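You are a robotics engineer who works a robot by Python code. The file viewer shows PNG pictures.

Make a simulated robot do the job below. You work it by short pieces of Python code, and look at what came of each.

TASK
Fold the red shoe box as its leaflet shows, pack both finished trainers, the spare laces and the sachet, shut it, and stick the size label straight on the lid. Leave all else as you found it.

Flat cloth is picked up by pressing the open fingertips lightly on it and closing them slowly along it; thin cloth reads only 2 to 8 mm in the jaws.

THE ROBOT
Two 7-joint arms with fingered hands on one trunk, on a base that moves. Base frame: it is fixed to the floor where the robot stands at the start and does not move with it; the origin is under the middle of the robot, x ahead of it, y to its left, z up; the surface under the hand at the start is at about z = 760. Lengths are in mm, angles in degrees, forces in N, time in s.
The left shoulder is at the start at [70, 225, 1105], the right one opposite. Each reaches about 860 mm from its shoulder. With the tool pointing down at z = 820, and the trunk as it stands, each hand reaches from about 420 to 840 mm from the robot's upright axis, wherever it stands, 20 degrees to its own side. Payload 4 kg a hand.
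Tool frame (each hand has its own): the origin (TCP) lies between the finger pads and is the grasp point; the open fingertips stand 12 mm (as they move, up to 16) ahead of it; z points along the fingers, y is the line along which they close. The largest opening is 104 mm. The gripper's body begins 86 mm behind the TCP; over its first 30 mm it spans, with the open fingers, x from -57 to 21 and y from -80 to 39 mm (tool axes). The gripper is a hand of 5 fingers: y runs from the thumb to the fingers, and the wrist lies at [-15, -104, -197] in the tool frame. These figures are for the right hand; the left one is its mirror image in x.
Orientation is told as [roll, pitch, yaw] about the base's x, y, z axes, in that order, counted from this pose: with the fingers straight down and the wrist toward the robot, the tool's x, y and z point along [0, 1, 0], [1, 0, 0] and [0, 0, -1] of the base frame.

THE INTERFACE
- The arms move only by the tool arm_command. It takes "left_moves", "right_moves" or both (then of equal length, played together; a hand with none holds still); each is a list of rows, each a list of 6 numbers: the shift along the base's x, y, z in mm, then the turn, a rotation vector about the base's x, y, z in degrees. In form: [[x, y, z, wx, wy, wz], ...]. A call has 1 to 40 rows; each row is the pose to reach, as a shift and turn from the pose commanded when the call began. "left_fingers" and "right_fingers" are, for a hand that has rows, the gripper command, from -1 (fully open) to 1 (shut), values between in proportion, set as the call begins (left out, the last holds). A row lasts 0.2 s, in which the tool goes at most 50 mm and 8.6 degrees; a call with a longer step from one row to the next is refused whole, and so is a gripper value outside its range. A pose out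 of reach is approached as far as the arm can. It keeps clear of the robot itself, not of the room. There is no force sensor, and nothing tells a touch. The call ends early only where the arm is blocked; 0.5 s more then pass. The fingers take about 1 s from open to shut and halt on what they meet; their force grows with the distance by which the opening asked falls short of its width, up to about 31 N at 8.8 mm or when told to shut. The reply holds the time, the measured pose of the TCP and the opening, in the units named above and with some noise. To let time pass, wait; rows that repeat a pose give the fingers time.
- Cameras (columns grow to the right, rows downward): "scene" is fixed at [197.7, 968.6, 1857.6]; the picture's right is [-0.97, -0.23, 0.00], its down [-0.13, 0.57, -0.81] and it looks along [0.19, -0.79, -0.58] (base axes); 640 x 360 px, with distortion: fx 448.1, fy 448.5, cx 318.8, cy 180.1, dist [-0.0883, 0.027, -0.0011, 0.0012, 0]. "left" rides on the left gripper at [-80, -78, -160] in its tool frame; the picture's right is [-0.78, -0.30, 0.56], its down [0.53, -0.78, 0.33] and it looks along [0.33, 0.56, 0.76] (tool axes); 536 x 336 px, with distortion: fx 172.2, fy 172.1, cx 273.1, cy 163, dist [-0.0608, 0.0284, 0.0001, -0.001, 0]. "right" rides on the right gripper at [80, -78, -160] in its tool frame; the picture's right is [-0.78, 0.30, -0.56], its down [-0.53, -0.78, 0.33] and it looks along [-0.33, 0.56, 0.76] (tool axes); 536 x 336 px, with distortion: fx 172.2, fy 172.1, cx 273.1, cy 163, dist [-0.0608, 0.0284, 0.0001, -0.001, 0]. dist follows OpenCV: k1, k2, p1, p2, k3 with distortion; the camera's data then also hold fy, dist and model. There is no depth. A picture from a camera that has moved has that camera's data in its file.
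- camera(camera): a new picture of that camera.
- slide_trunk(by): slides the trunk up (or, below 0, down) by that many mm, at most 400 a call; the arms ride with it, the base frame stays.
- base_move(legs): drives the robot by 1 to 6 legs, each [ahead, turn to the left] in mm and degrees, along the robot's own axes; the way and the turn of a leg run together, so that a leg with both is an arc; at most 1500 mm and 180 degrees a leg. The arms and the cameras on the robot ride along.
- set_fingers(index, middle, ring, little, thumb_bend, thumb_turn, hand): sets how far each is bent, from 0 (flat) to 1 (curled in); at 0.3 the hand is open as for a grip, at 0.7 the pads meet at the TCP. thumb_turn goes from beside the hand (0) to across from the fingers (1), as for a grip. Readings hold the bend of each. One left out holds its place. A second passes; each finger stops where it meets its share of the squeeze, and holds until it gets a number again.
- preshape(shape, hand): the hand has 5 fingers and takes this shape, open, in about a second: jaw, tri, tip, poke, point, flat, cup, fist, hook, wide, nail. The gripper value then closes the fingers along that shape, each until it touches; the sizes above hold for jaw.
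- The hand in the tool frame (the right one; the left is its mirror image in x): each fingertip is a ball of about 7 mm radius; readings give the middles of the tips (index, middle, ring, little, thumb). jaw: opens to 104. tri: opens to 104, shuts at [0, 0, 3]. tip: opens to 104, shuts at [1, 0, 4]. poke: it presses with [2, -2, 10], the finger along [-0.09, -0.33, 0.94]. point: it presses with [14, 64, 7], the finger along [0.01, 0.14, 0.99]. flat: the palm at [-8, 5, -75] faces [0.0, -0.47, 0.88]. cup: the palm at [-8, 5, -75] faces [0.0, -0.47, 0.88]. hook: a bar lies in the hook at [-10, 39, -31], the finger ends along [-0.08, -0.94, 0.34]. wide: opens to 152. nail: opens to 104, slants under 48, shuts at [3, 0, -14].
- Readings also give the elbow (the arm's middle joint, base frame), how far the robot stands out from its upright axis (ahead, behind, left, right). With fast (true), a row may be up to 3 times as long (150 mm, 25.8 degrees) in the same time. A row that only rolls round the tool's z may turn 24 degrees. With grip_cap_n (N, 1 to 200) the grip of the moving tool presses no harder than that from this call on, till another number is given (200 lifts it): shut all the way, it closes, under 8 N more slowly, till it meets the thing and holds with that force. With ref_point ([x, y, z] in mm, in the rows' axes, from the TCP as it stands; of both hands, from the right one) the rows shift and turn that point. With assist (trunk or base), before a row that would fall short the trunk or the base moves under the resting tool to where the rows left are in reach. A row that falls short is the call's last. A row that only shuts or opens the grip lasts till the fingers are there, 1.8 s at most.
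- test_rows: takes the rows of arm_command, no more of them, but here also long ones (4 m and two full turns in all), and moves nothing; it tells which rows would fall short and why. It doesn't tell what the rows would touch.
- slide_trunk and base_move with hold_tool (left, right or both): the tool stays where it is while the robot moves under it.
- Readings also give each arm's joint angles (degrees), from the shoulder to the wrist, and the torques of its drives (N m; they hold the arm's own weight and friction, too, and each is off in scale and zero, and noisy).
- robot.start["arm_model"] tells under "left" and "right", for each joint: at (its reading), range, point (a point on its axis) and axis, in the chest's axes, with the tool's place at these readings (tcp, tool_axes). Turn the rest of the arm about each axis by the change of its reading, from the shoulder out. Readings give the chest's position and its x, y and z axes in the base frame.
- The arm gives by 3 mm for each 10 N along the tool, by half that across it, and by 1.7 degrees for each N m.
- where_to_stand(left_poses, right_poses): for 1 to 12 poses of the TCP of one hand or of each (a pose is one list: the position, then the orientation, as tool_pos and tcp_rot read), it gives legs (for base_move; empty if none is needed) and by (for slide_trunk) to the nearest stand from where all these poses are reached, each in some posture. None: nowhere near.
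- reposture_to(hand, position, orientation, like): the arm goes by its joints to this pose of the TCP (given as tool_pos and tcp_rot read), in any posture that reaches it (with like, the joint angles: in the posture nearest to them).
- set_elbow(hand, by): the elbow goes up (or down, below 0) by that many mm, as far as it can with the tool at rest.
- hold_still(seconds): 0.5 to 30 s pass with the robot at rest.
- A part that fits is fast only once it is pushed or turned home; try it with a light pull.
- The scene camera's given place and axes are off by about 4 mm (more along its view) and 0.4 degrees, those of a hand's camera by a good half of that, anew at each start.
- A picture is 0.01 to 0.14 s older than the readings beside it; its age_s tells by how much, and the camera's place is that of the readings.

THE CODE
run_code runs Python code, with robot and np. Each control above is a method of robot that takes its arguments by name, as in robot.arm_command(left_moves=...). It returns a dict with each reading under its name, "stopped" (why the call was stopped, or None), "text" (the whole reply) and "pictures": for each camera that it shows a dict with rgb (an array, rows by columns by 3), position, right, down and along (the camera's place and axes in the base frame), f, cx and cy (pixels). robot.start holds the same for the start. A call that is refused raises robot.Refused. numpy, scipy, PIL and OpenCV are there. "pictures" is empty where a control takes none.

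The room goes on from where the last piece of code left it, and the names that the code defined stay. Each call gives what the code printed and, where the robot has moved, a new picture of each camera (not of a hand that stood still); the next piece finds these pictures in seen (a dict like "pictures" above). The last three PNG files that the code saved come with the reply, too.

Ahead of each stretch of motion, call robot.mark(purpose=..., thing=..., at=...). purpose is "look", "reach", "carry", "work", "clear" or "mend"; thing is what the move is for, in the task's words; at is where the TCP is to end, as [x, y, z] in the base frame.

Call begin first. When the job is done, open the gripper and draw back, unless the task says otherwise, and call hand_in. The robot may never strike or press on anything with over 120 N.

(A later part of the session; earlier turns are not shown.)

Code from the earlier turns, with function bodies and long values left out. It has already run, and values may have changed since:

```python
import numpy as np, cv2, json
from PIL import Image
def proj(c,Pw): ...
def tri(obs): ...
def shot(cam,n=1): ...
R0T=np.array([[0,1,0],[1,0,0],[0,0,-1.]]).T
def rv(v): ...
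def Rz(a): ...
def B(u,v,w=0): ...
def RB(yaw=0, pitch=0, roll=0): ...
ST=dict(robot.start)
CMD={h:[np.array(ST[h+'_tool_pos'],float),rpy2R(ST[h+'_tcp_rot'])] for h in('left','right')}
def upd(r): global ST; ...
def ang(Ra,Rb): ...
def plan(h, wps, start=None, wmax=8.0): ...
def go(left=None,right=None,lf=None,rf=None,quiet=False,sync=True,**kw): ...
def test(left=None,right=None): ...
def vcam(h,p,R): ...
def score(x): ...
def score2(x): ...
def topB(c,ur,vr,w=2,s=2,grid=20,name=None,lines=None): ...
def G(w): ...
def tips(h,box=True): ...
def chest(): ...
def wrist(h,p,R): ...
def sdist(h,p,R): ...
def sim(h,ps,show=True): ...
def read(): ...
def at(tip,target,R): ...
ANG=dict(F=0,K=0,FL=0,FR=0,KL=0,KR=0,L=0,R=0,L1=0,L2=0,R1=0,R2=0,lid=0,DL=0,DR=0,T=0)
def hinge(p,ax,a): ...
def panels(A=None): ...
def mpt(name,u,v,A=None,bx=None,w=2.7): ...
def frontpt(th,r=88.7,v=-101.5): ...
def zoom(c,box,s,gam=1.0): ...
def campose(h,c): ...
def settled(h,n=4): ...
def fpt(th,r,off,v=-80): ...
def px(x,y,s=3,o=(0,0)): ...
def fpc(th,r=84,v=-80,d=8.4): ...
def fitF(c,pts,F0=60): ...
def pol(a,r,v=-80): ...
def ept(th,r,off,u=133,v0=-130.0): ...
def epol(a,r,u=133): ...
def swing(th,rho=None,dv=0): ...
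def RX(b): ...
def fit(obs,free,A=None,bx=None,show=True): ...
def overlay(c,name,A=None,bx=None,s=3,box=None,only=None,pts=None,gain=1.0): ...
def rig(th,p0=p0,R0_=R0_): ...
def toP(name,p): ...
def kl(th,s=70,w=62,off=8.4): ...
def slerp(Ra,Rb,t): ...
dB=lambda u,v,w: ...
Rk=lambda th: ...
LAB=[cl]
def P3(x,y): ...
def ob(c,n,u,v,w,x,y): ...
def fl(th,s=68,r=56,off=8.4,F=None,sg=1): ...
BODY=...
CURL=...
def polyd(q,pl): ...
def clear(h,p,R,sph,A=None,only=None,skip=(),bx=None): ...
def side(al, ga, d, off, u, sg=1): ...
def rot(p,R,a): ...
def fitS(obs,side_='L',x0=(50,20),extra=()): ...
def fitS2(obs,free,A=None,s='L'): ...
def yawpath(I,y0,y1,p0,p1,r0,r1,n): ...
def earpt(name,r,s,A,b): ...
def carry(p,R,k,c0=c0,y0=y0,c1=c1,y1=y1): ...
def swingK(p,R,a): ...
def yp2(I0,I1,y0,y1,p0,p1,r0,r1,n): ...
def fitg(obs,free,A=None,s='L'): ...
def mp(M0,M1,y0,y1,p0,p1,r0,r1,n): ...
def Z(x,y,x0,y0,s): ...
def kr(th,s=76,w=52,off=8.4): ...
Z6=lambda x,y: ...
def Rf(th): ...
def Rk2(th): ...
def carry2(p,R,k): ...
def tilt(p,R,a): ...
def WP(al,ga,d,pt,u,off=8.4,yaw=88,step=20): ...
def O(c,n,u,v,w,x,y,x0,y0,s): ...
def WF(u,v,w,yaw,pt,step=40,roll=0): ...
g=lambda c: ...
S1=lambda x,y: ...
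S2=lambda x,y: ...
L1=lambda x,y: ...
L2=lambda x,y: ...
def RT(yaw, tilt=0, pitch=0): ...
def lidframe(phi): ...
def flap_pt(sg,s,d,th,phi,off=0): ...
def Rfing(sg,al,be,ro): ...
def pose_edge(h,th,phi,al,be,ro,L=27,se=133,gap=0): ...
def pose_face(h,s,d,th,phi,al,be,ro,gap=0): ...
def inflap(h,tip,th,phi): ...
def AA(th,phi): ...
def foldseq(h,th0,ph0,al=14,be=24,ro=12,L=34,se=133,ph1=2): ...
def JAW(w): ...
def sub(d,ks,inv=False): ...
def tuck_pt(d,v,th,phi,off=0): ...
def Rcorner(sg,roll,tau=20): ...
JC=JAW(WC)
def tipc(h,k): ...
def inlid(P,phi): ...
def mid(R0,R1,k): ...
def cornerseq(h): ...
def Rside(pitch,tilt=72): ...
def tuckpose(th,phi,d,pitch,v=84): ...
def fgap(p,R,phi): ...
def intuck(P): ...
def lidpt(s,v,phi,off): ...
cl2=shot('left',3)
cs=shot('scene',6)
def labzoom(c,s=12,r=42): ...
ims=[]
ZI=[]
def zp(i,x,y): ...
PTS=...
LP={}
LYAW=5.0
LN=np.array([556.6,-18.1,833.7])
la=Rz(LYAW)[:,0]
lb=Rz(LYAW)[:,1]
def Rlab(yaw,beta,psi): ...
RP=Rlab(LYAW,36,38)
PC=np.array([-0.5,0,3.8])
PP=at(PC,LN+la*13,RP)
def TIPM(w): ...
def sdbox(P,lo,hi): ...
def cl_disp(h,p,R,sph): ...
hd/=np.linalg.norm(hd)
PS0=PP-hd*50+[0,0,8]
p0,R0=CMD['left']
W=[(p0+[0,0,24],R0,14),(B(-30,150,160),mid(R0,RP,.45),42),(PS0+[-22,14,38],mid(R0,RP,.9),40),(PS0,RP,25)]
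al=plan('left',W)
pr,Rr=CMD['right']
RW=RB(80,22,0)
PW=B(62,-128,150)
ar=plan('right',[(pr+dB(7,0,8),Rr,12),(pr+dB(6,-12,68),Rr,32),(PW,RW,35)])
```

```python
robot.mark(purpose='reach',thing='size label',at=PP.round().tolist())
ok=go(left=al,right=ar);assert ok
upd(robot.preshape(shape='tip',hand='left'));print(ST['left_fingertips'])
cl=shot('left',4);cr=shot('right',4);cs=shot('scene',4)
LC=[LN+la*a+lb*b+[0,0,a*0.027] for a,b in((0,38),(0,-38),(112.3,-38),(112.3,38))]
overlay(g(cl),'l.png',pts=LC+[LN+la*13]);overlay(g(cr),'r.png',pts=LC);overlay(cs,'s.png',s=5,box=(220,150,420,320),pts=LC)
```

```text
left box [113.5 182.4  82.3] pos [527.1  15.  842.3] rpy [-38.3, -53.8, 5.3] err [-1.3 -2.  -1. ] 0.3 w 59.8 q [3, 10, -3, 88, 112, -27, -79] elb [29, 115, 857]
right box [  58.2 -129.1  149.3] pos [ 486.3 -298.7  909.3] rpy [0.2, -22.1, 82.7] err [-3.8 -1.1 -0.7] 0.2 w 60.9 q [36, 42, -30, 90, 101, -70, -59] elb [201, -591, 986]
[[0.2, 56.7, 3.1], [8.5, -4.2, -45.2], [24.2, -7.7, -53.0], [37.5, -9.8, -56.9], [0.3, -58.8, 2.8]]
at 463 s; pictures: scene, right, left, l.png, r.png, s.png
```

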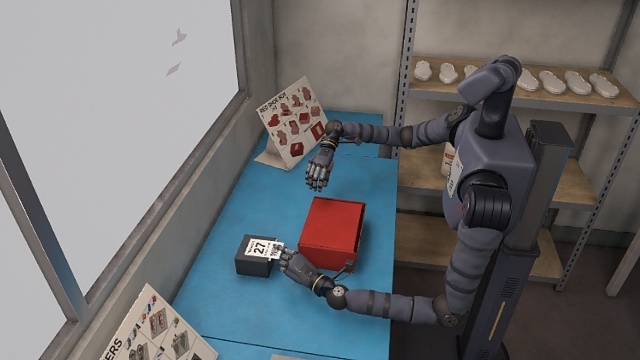

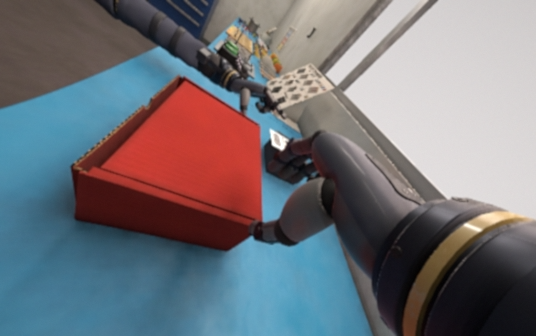

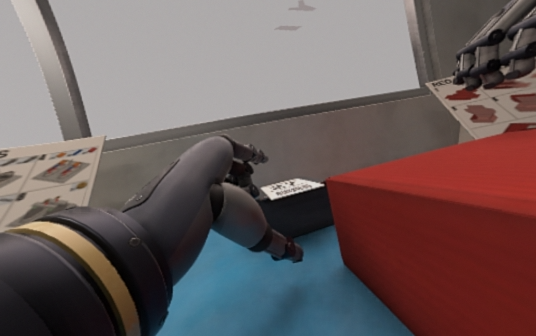

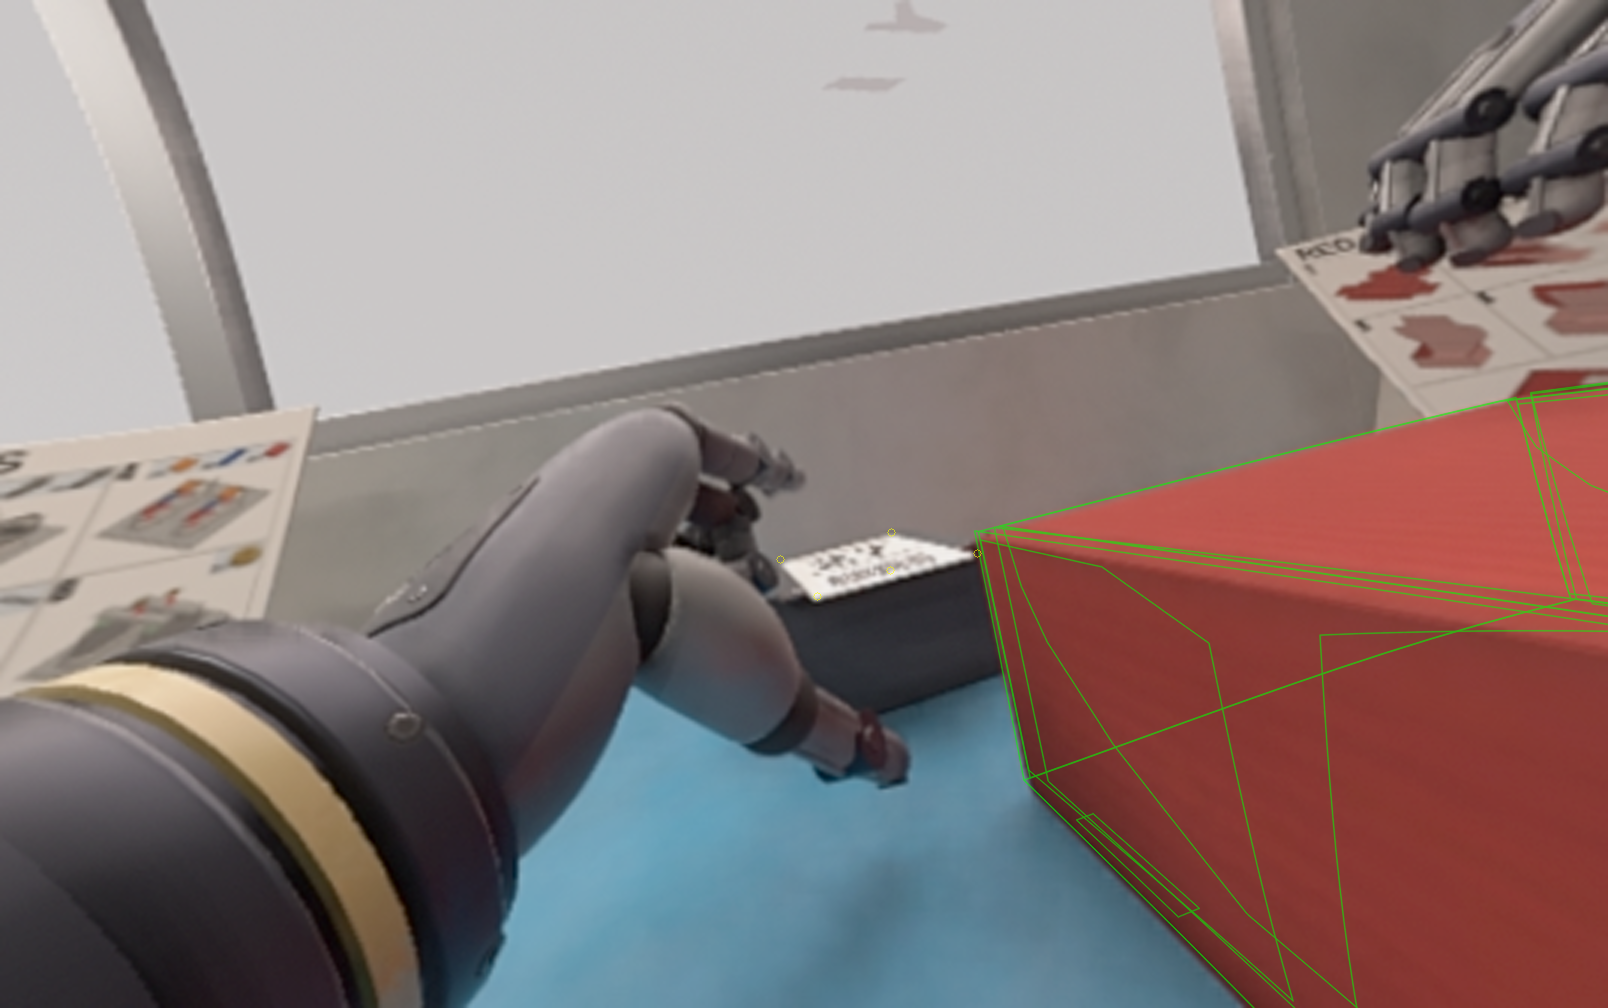

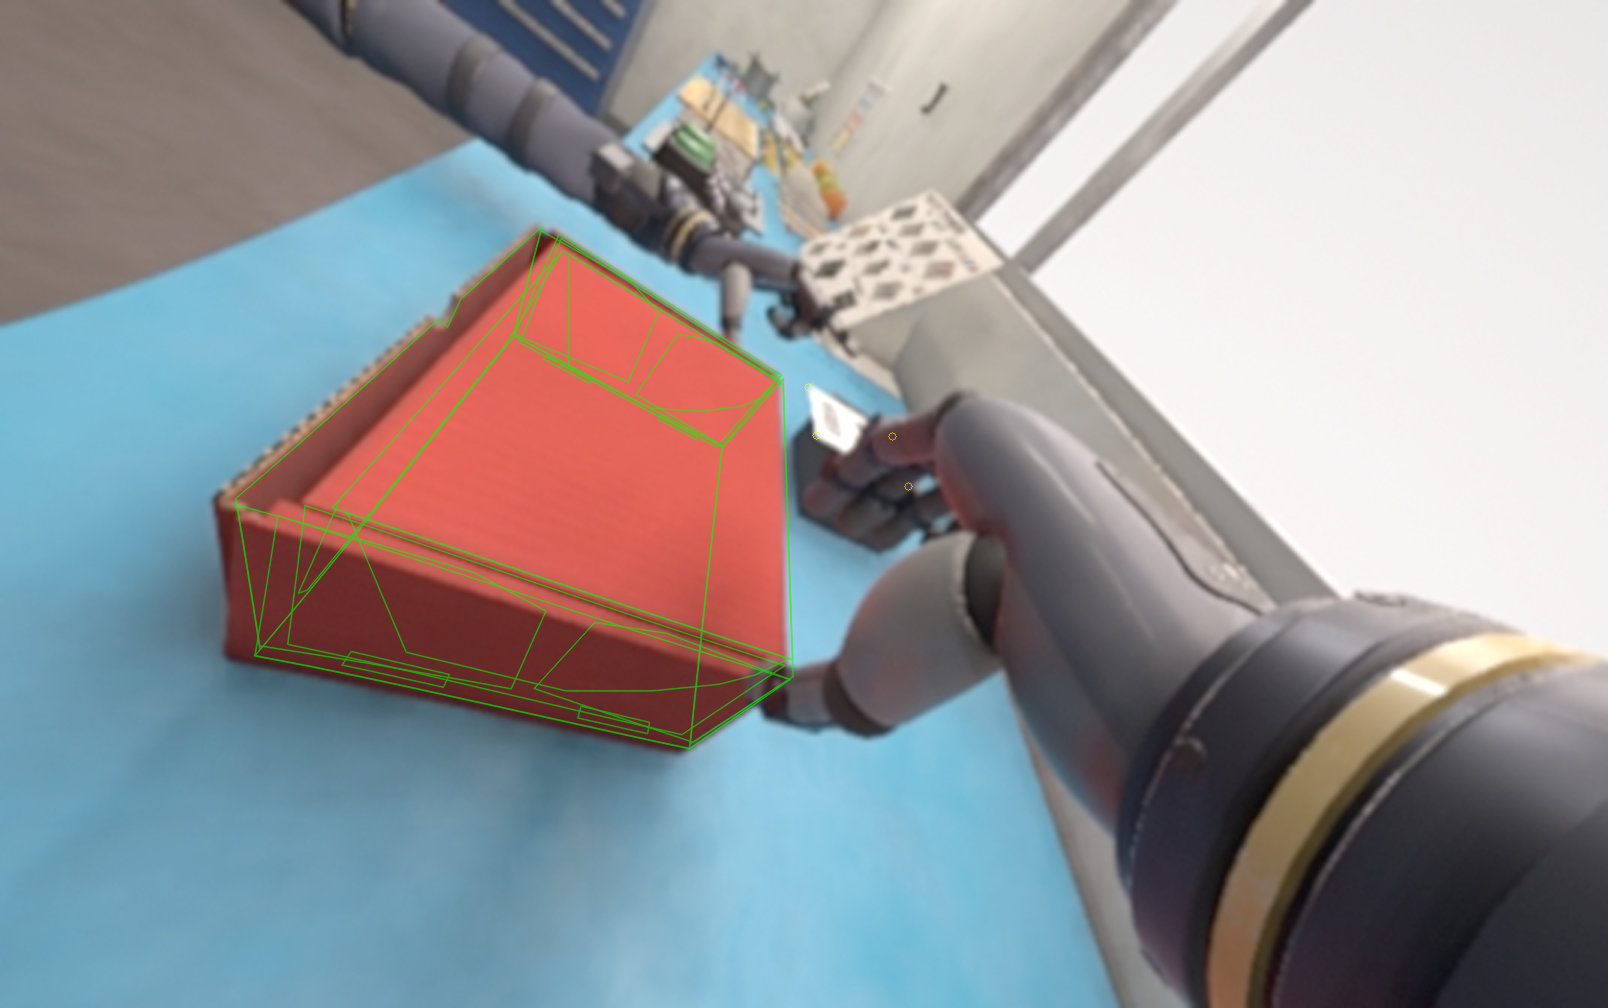

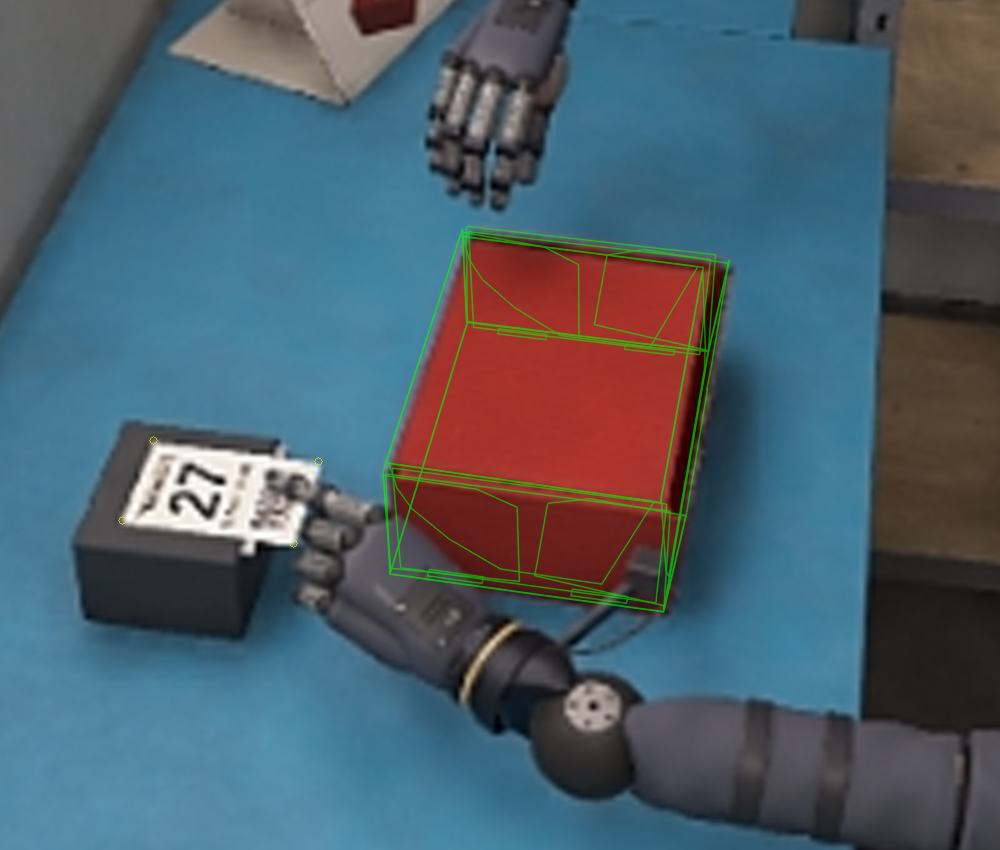

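```python
robot.mark(purpose='reach',thing='size label',at=PP.round().tolist())
ok=go(left=plan('left',[(PP-hd*22+[0,0,1],RP,11),(PP,RP,11)]),lf=G(24))
cl=shot('left',4);cr=shot('right',3);cs=shot('scene',4)
t=tips('left',False)[[0,4]];print(((t-LN)@Rz(LYAW)).round(1),ST['left_fingertips'])
overlay(g(cl),'l.png',s=9,box=(220,130,360,250),pts=LC+[LN+la*13],only=('lid',));overlay(cs,'s.png',s=10,box=(230,220,330,300),pts=LC,only=('lid',))
```

```text
left box [152.4 149.4  75. ] pos [567.5 -16.2 835. ] rpy [-38.4, -53.7, 5.3] err [ 0.3 -1.8 -0.3] 0.4 w 26.8 q [10, 5, -4, 80, 111, -27, -83] elb [66, 91, 860]
[[ 22.7  -3.3  14.6]
 [  0.8  -1.1 -14.9]] [[-2.4, 17.6, 3.9], [8.7, -4.1, -48.5], [25.5, -6.9, -55.9], [35.9, -8.1, -61.4], [-0.7, -19.1, 2.3]]
at 465 s; pictures: scene, left, l.png, s.png
```

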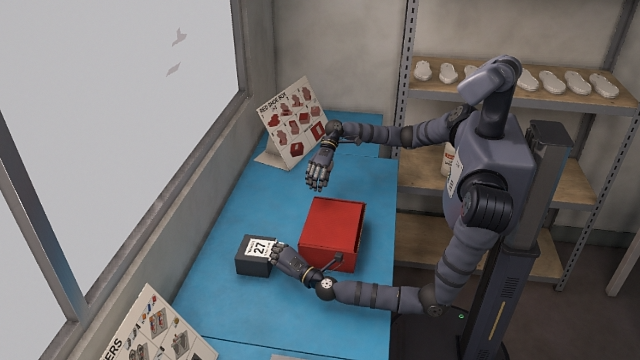

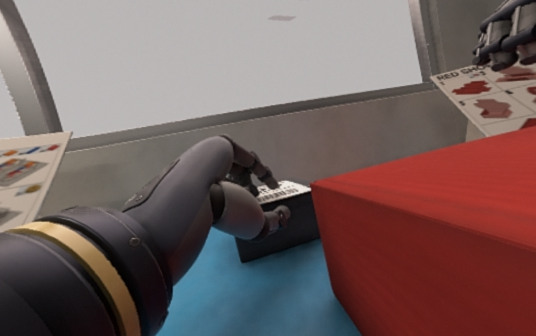

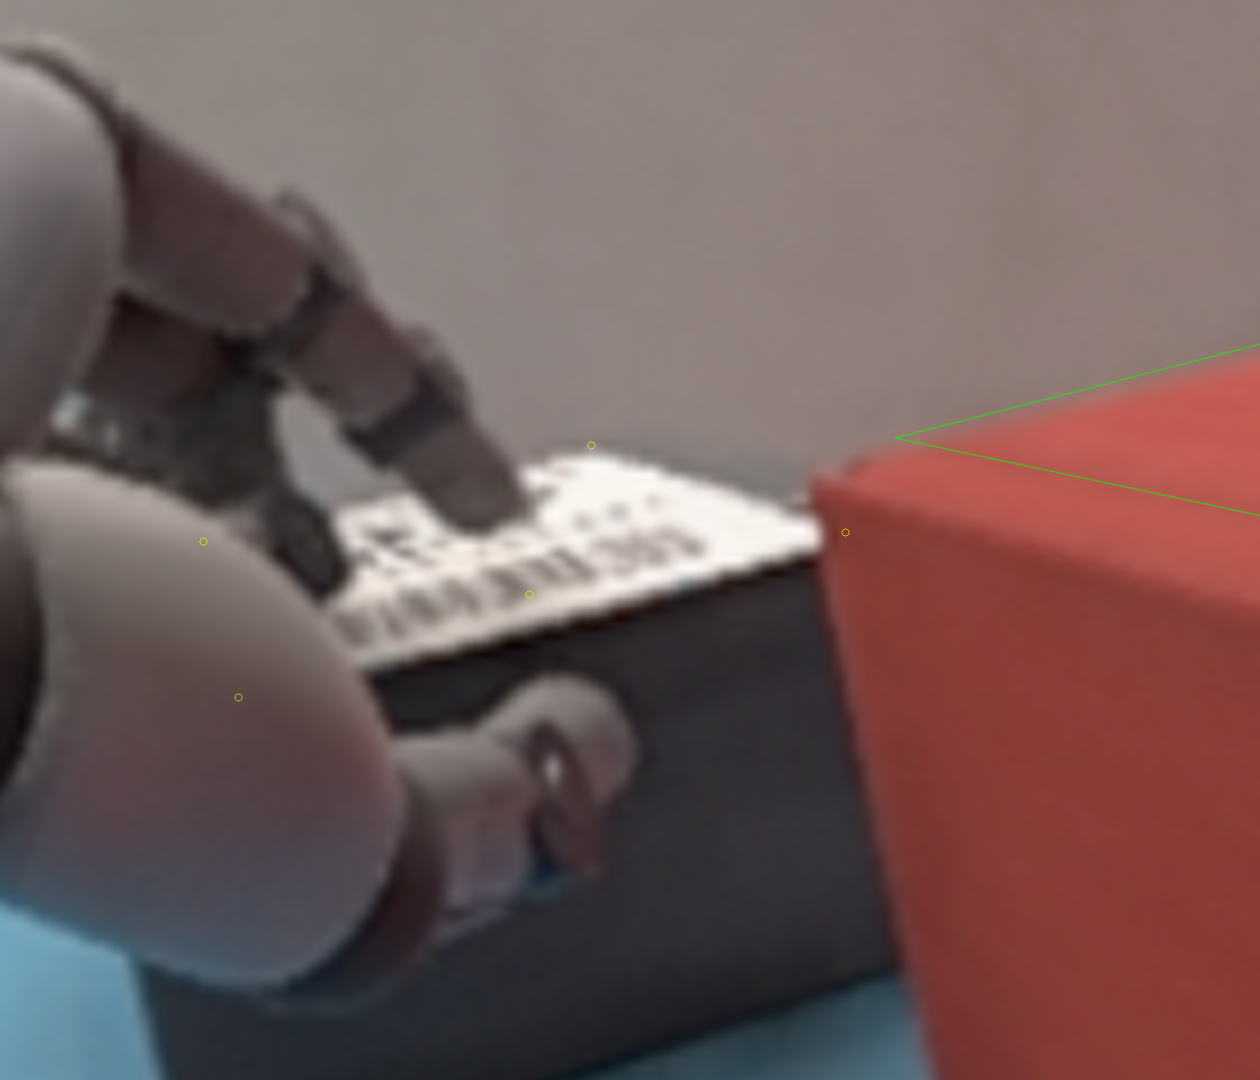

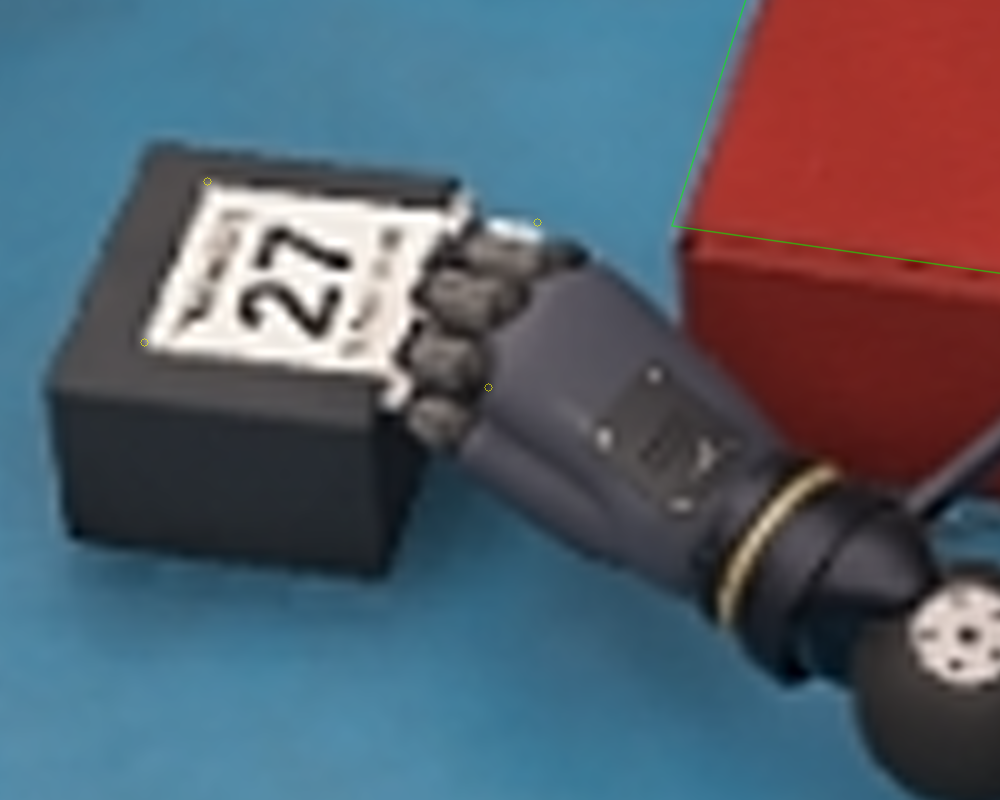

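```python
PP2=PP+la*2+lb*1.5
ok=go(left=[(PP2,RP)]*2,lf=1,grip_cap_n=15)
ok=go(left=[(PP2,RP)],lf=1) if ST['left_opening' if 'left_opening' in ST else [k for k in ST if k.startswith('left') and 'open' in k][0]]>3 else ok
cl=shot('left',4);cr=shot('right',3);cs=shot('scene',4)
t=tips('left',False)[[0,4]];print(((t-LN)@Rz(LYAW)).round(1),ST['left_fingertips'])
overlay(g(cl),'l.png',s=9,box=(220,130,360,250),pts=LC+[LN+la*13],only=('lid',));overlay(cs,'s.png',s=10,box=(230,220,330,300),pts=LC,only=('lid',))
```

```text
left box [152.  152.1  75.8] pos [567.  -13.5 835.8] rpy [-38.4, -53.9, 5.4] err [-2.  -0.6  0.5] 0.3 w 2.1 q [10, 5, -3, 80, 111, -27, -83] elb [65, 92, 860]
Traceback (most recent call last):
  File "code286", line 3, in <module>
    ok=go(left=[(PP2,RP)],lf=1) if ST['left_opening' if 'left_opening' in ST else [k for k in ST if k.startswith('left') and 'open' in k][0]]>3 else ok
                                                                                  ~~~~~~~~~~~~~~~~~~~~~~~~~~~~~~~~~~~~~~~~~~~~~~~~~~~~~~~^^^
IndexError: list index out of range
at 466 s; pictures: scene, left
```

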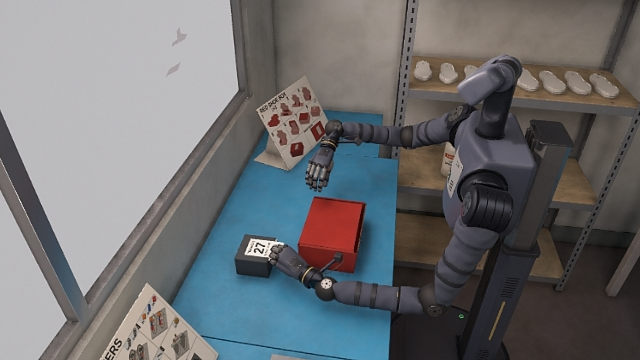

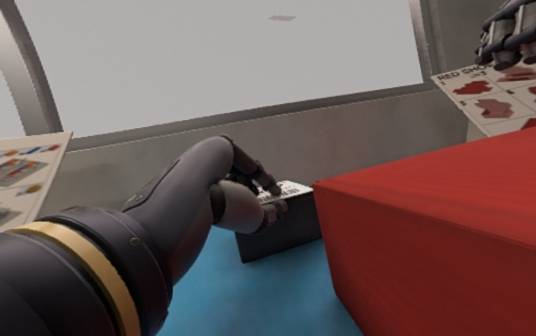

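```python
print([k for k in ST if k.startswith('left')])
cl=shot('left',4);cr=shot('right',3);cs=shot('scene',4)
t=tips('left',False)[[0,4]];print(((t-LN)@Rz(LYAW)).round(1),ST['left_fingertips'])
overlay(g(cl),'l.png',s=9,box=(220,130,360,250),pts=LC+[LN+la*13],only=('lid',));overlay(cs,'s.png',s=10,box=(230,220,330,300),pts=LC,only=('lid',))
Image.fromarray(zoom(cr,(240,90,320,170),12,0.8)).save('r.png')
```

```text
['left_tool_pos', 'left_tcp_rot', 'left_gripper_width', 'left_shape', 'left_bend', 'left_fingertips', 'left_joint angles', 'left_joint torques', 'left_elbow', "left joints allow a turn about the tool's z of"]
[[18.9 -0.   6.6]
 [ 6.9  2.2 -8.2]] [[-0.6, 8.4, 5.4], [9.0, -4.3, -47.0], [24.3, -6.7, -54.3], [36.3, -8.4, -61.5], [0.7, -10.6, 3.2]]
at 466 s; pictures: l.png, s.png, r.png
```

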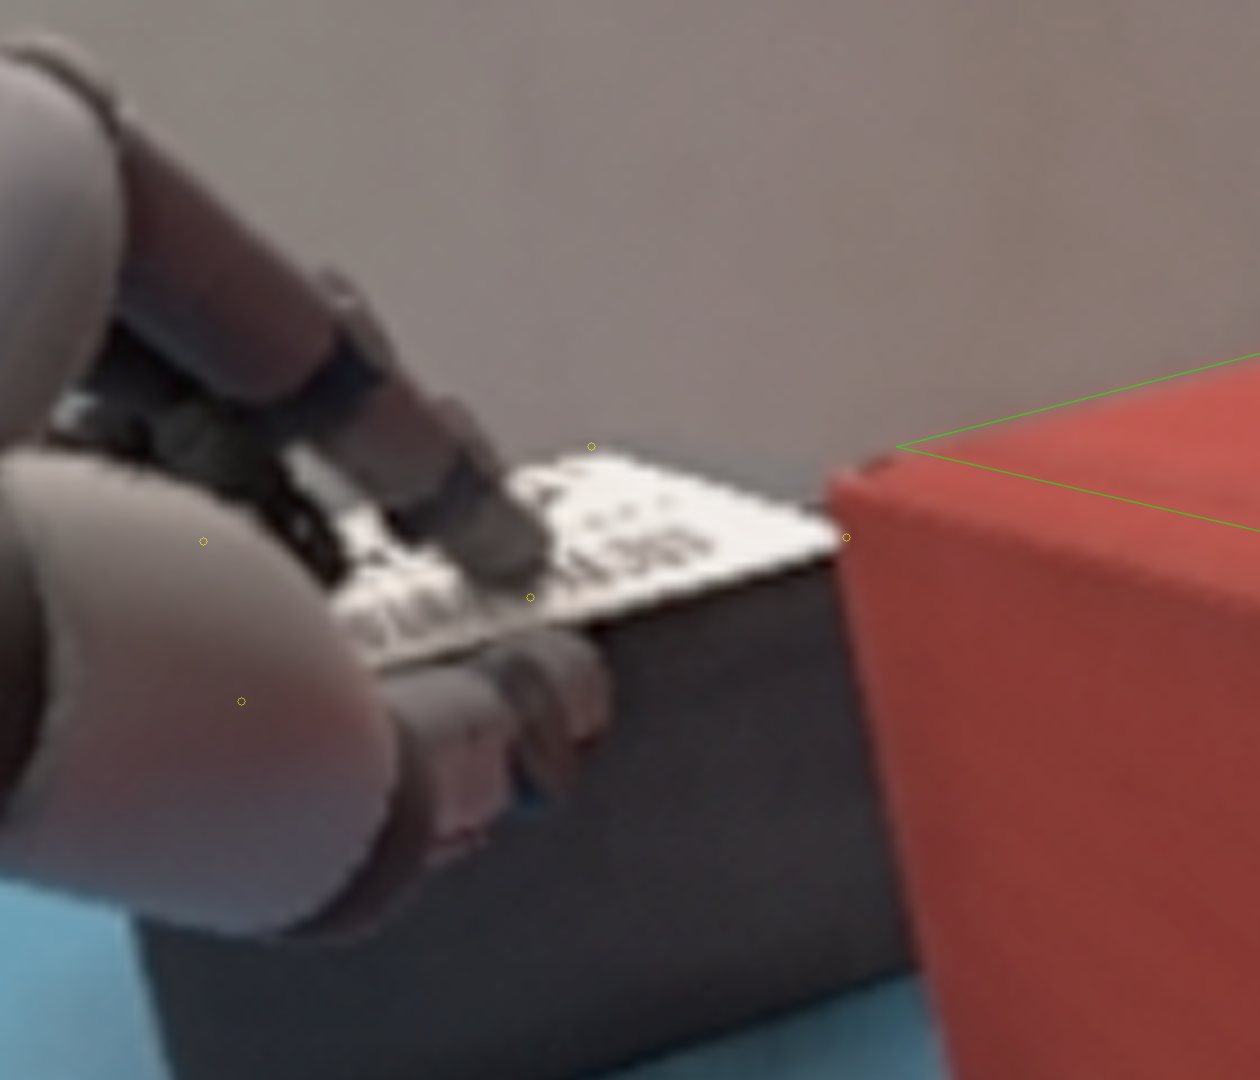

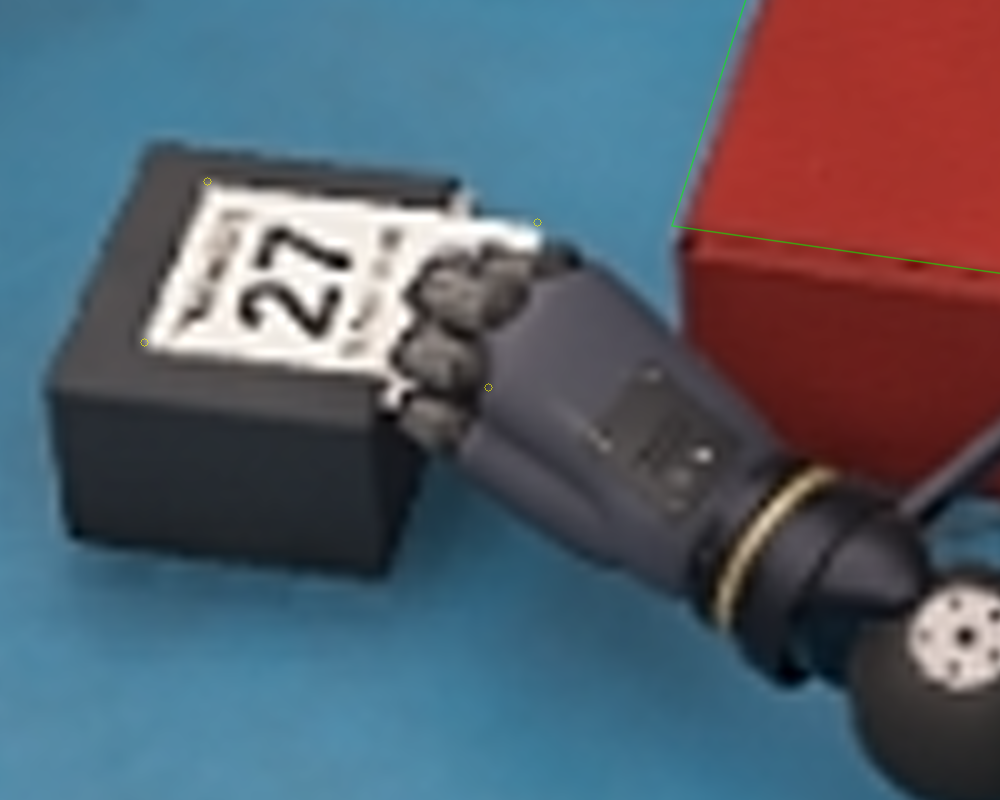

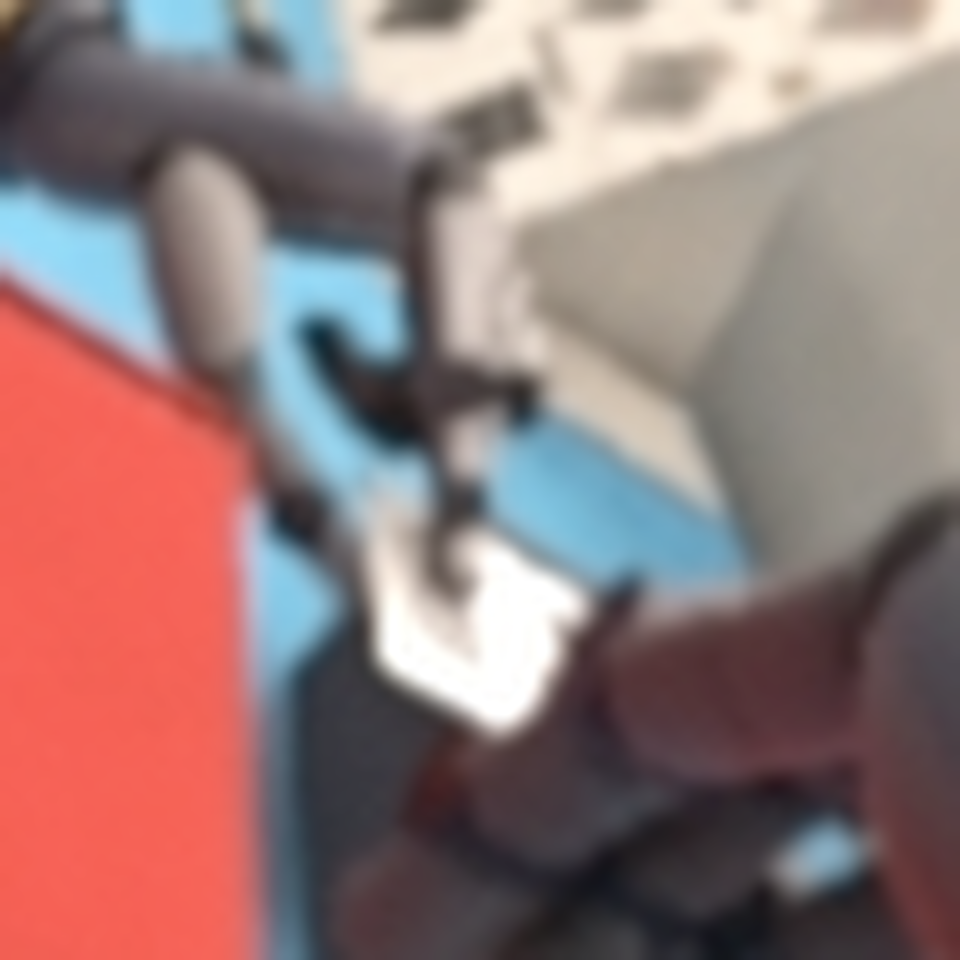

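```python
robot.mark(purpose='work',thing='size label',at=(PP2+la*5+[0,0,32]).round().tolist())
ok=go(left=[(PP2+la*a+[0,0,z],RP) for a,z in((0.3,4),(1,10),(2,17),(3.5,24),(5,32))],lf=1)
cl=shot('left',4);cr=shot('right',3);cs=shot('scene',4)
t=tips('left',False)[[0,4]];print(((t-LN)@Rz(LYAW)).round(1),ST['left_fingertips'])
overlay(g(cl),'l.png',s=9,box=(220,150,360,270),pts=LC,only=('lid',));overlay(cs,'s.png',s=10,box=(230,220,330,300),pts=LC,only=('lid',))
Image.fromarray(zoom(cr,(240,90,320,170),12,0.8)).save('r.png')
```

```text
left box [159.  152.2 107.3] pos [574.  -13.1 867.3] rpy [-38.3, -53.8, 5.4] err [-0.  -0.8  0. ] 0.3 w 1.5 q [12, 9, -8, 84, 108, -22, -73] elb [74, 116, 866]
[[22.3  0.5 36.8]
 [16.5  2.3 28. ]] [[-1.3, 5.3, 3.3], [9.2, -2.6, -57.5], [25.4, -6.4, -63.9], [36.7, -6.2, -70.0], [0.5, -5.3, 2.5]]
at 468 s; pictures: scene, left, l.png, s.png, r.png
```

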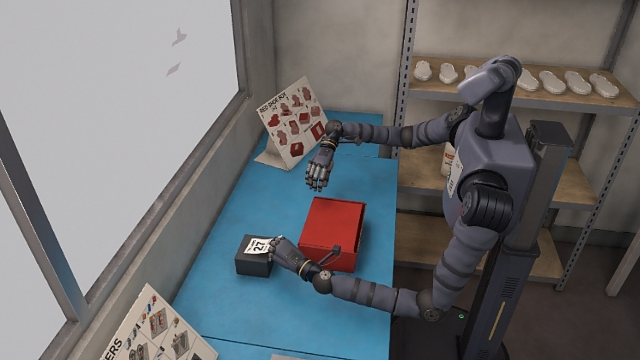

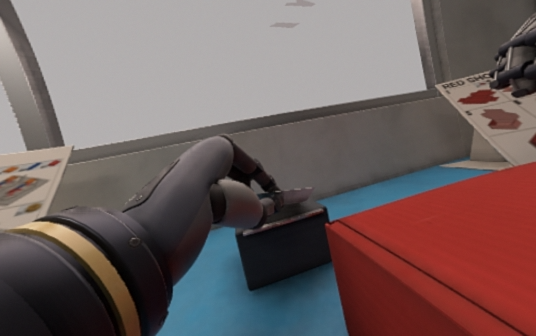

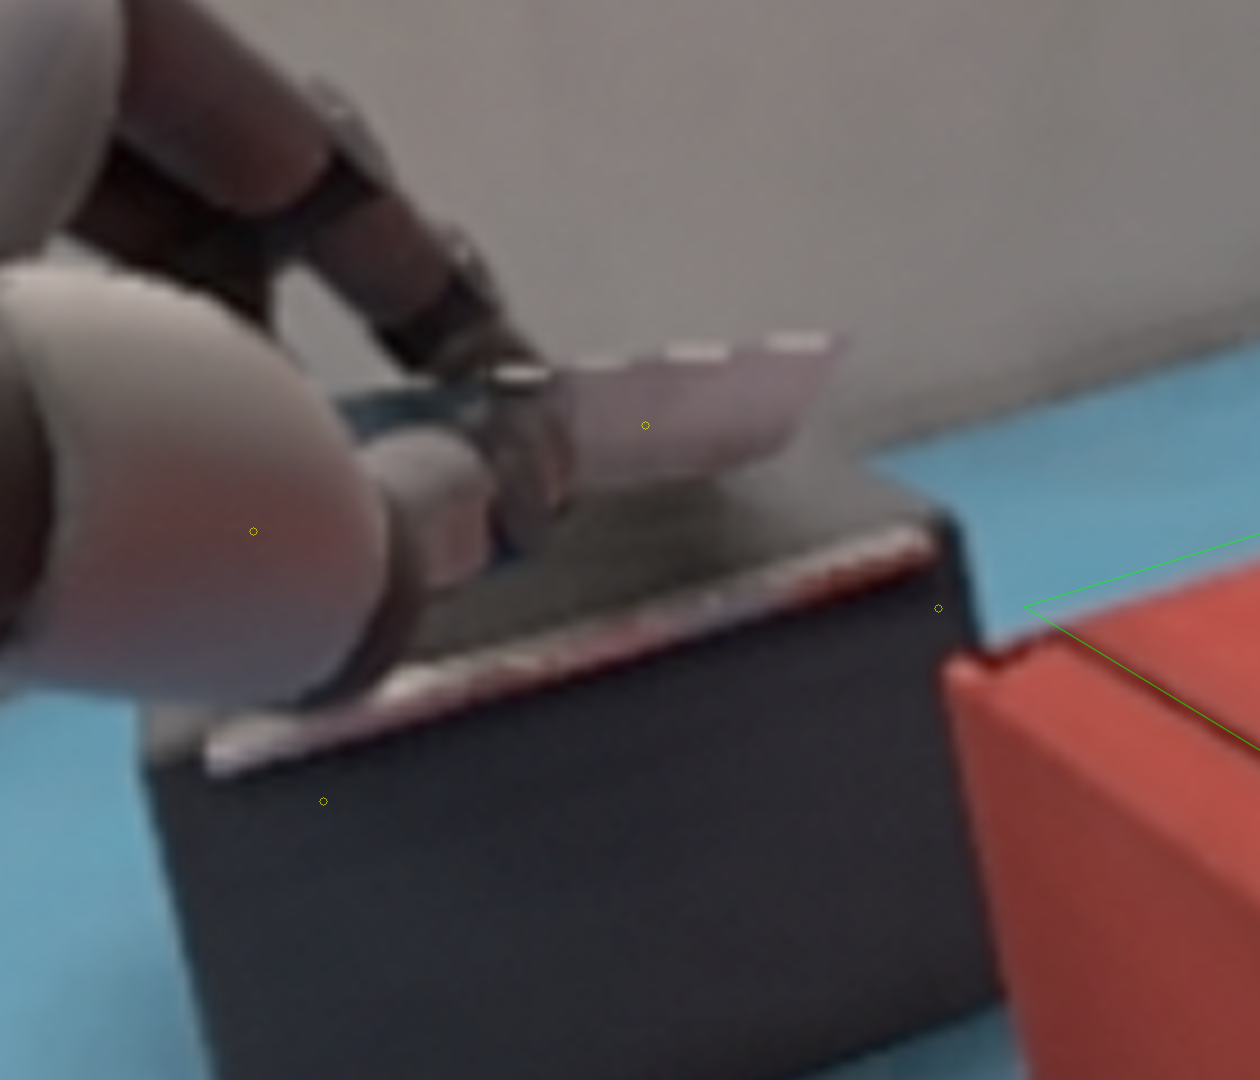

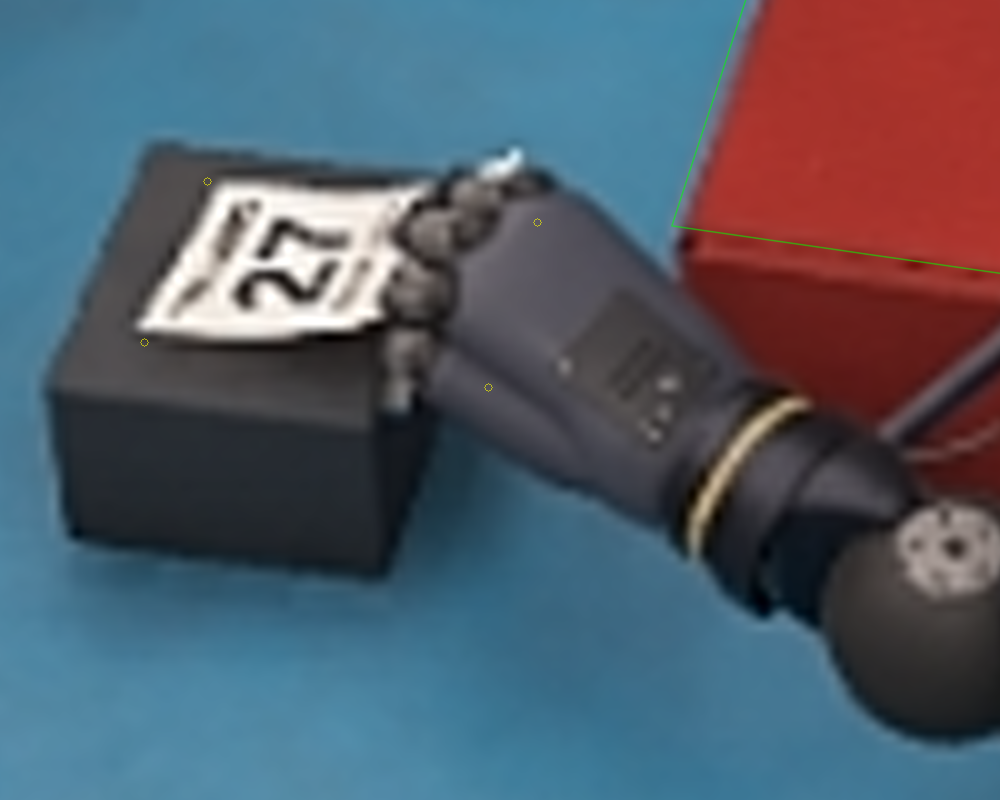

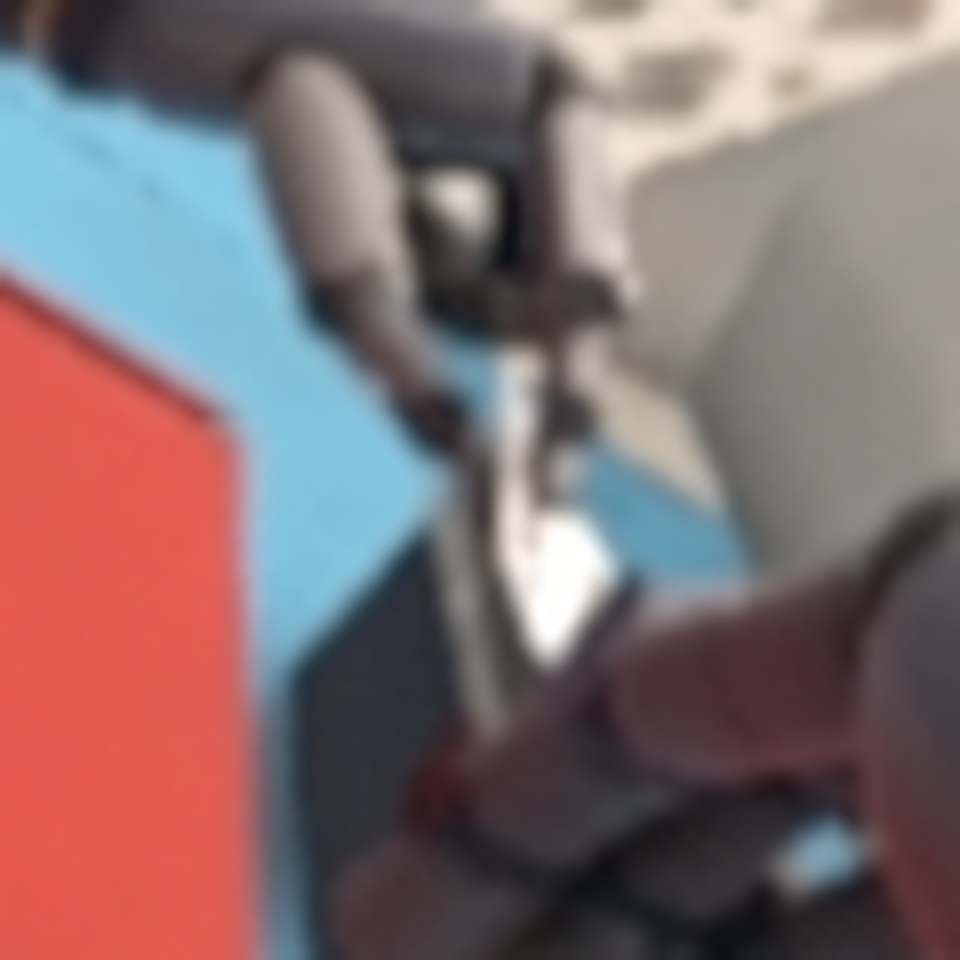

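```python
robot.mark(purpose='carry',thing='size label',at=(PP2+la*5+[0,0,105]).round().tolist())
ok=go(left=[(PP2+la*a+[0,0,z],RP) for a,z in((7,43),(10,56),(12,70),(11,87),(5,105))],lf=1)
cl=shot('left',4);cr=shot('right',4);cs=shot('scene',4)
print(ST['left_fingertips'])
Image.fromarray(zoom(cl,(220,150,360,290),8,0.7)).save('l.png');Image.fromarray(zoom(cs,(230,205,330,290),11,0.9)).save('s.png')
Image.fromarray(zoom(cr,(260,75,340,155),12,0.9)).save('r.png')
```

```text
left box [160.9 154.2 178.5] pos [575.8 -11.  938.5] rpy [-38.2, -54.3, 5.3] err [ 1.9  1.2 -1.8] 0.4 w 1.5 q [23, 33, -35, 95, 102, 4, -42] elb [106, 238, 924]
[[-1.3, 5.3, 3.3], [9.0, -2.1, -59.2], [24.3, -4.5, -65.0], [36.4, -5.0, -70.1], [0.5, -5.3, 2.5]]
at 470 s; pictures: scene, left, l.png, s.png, r.png
```

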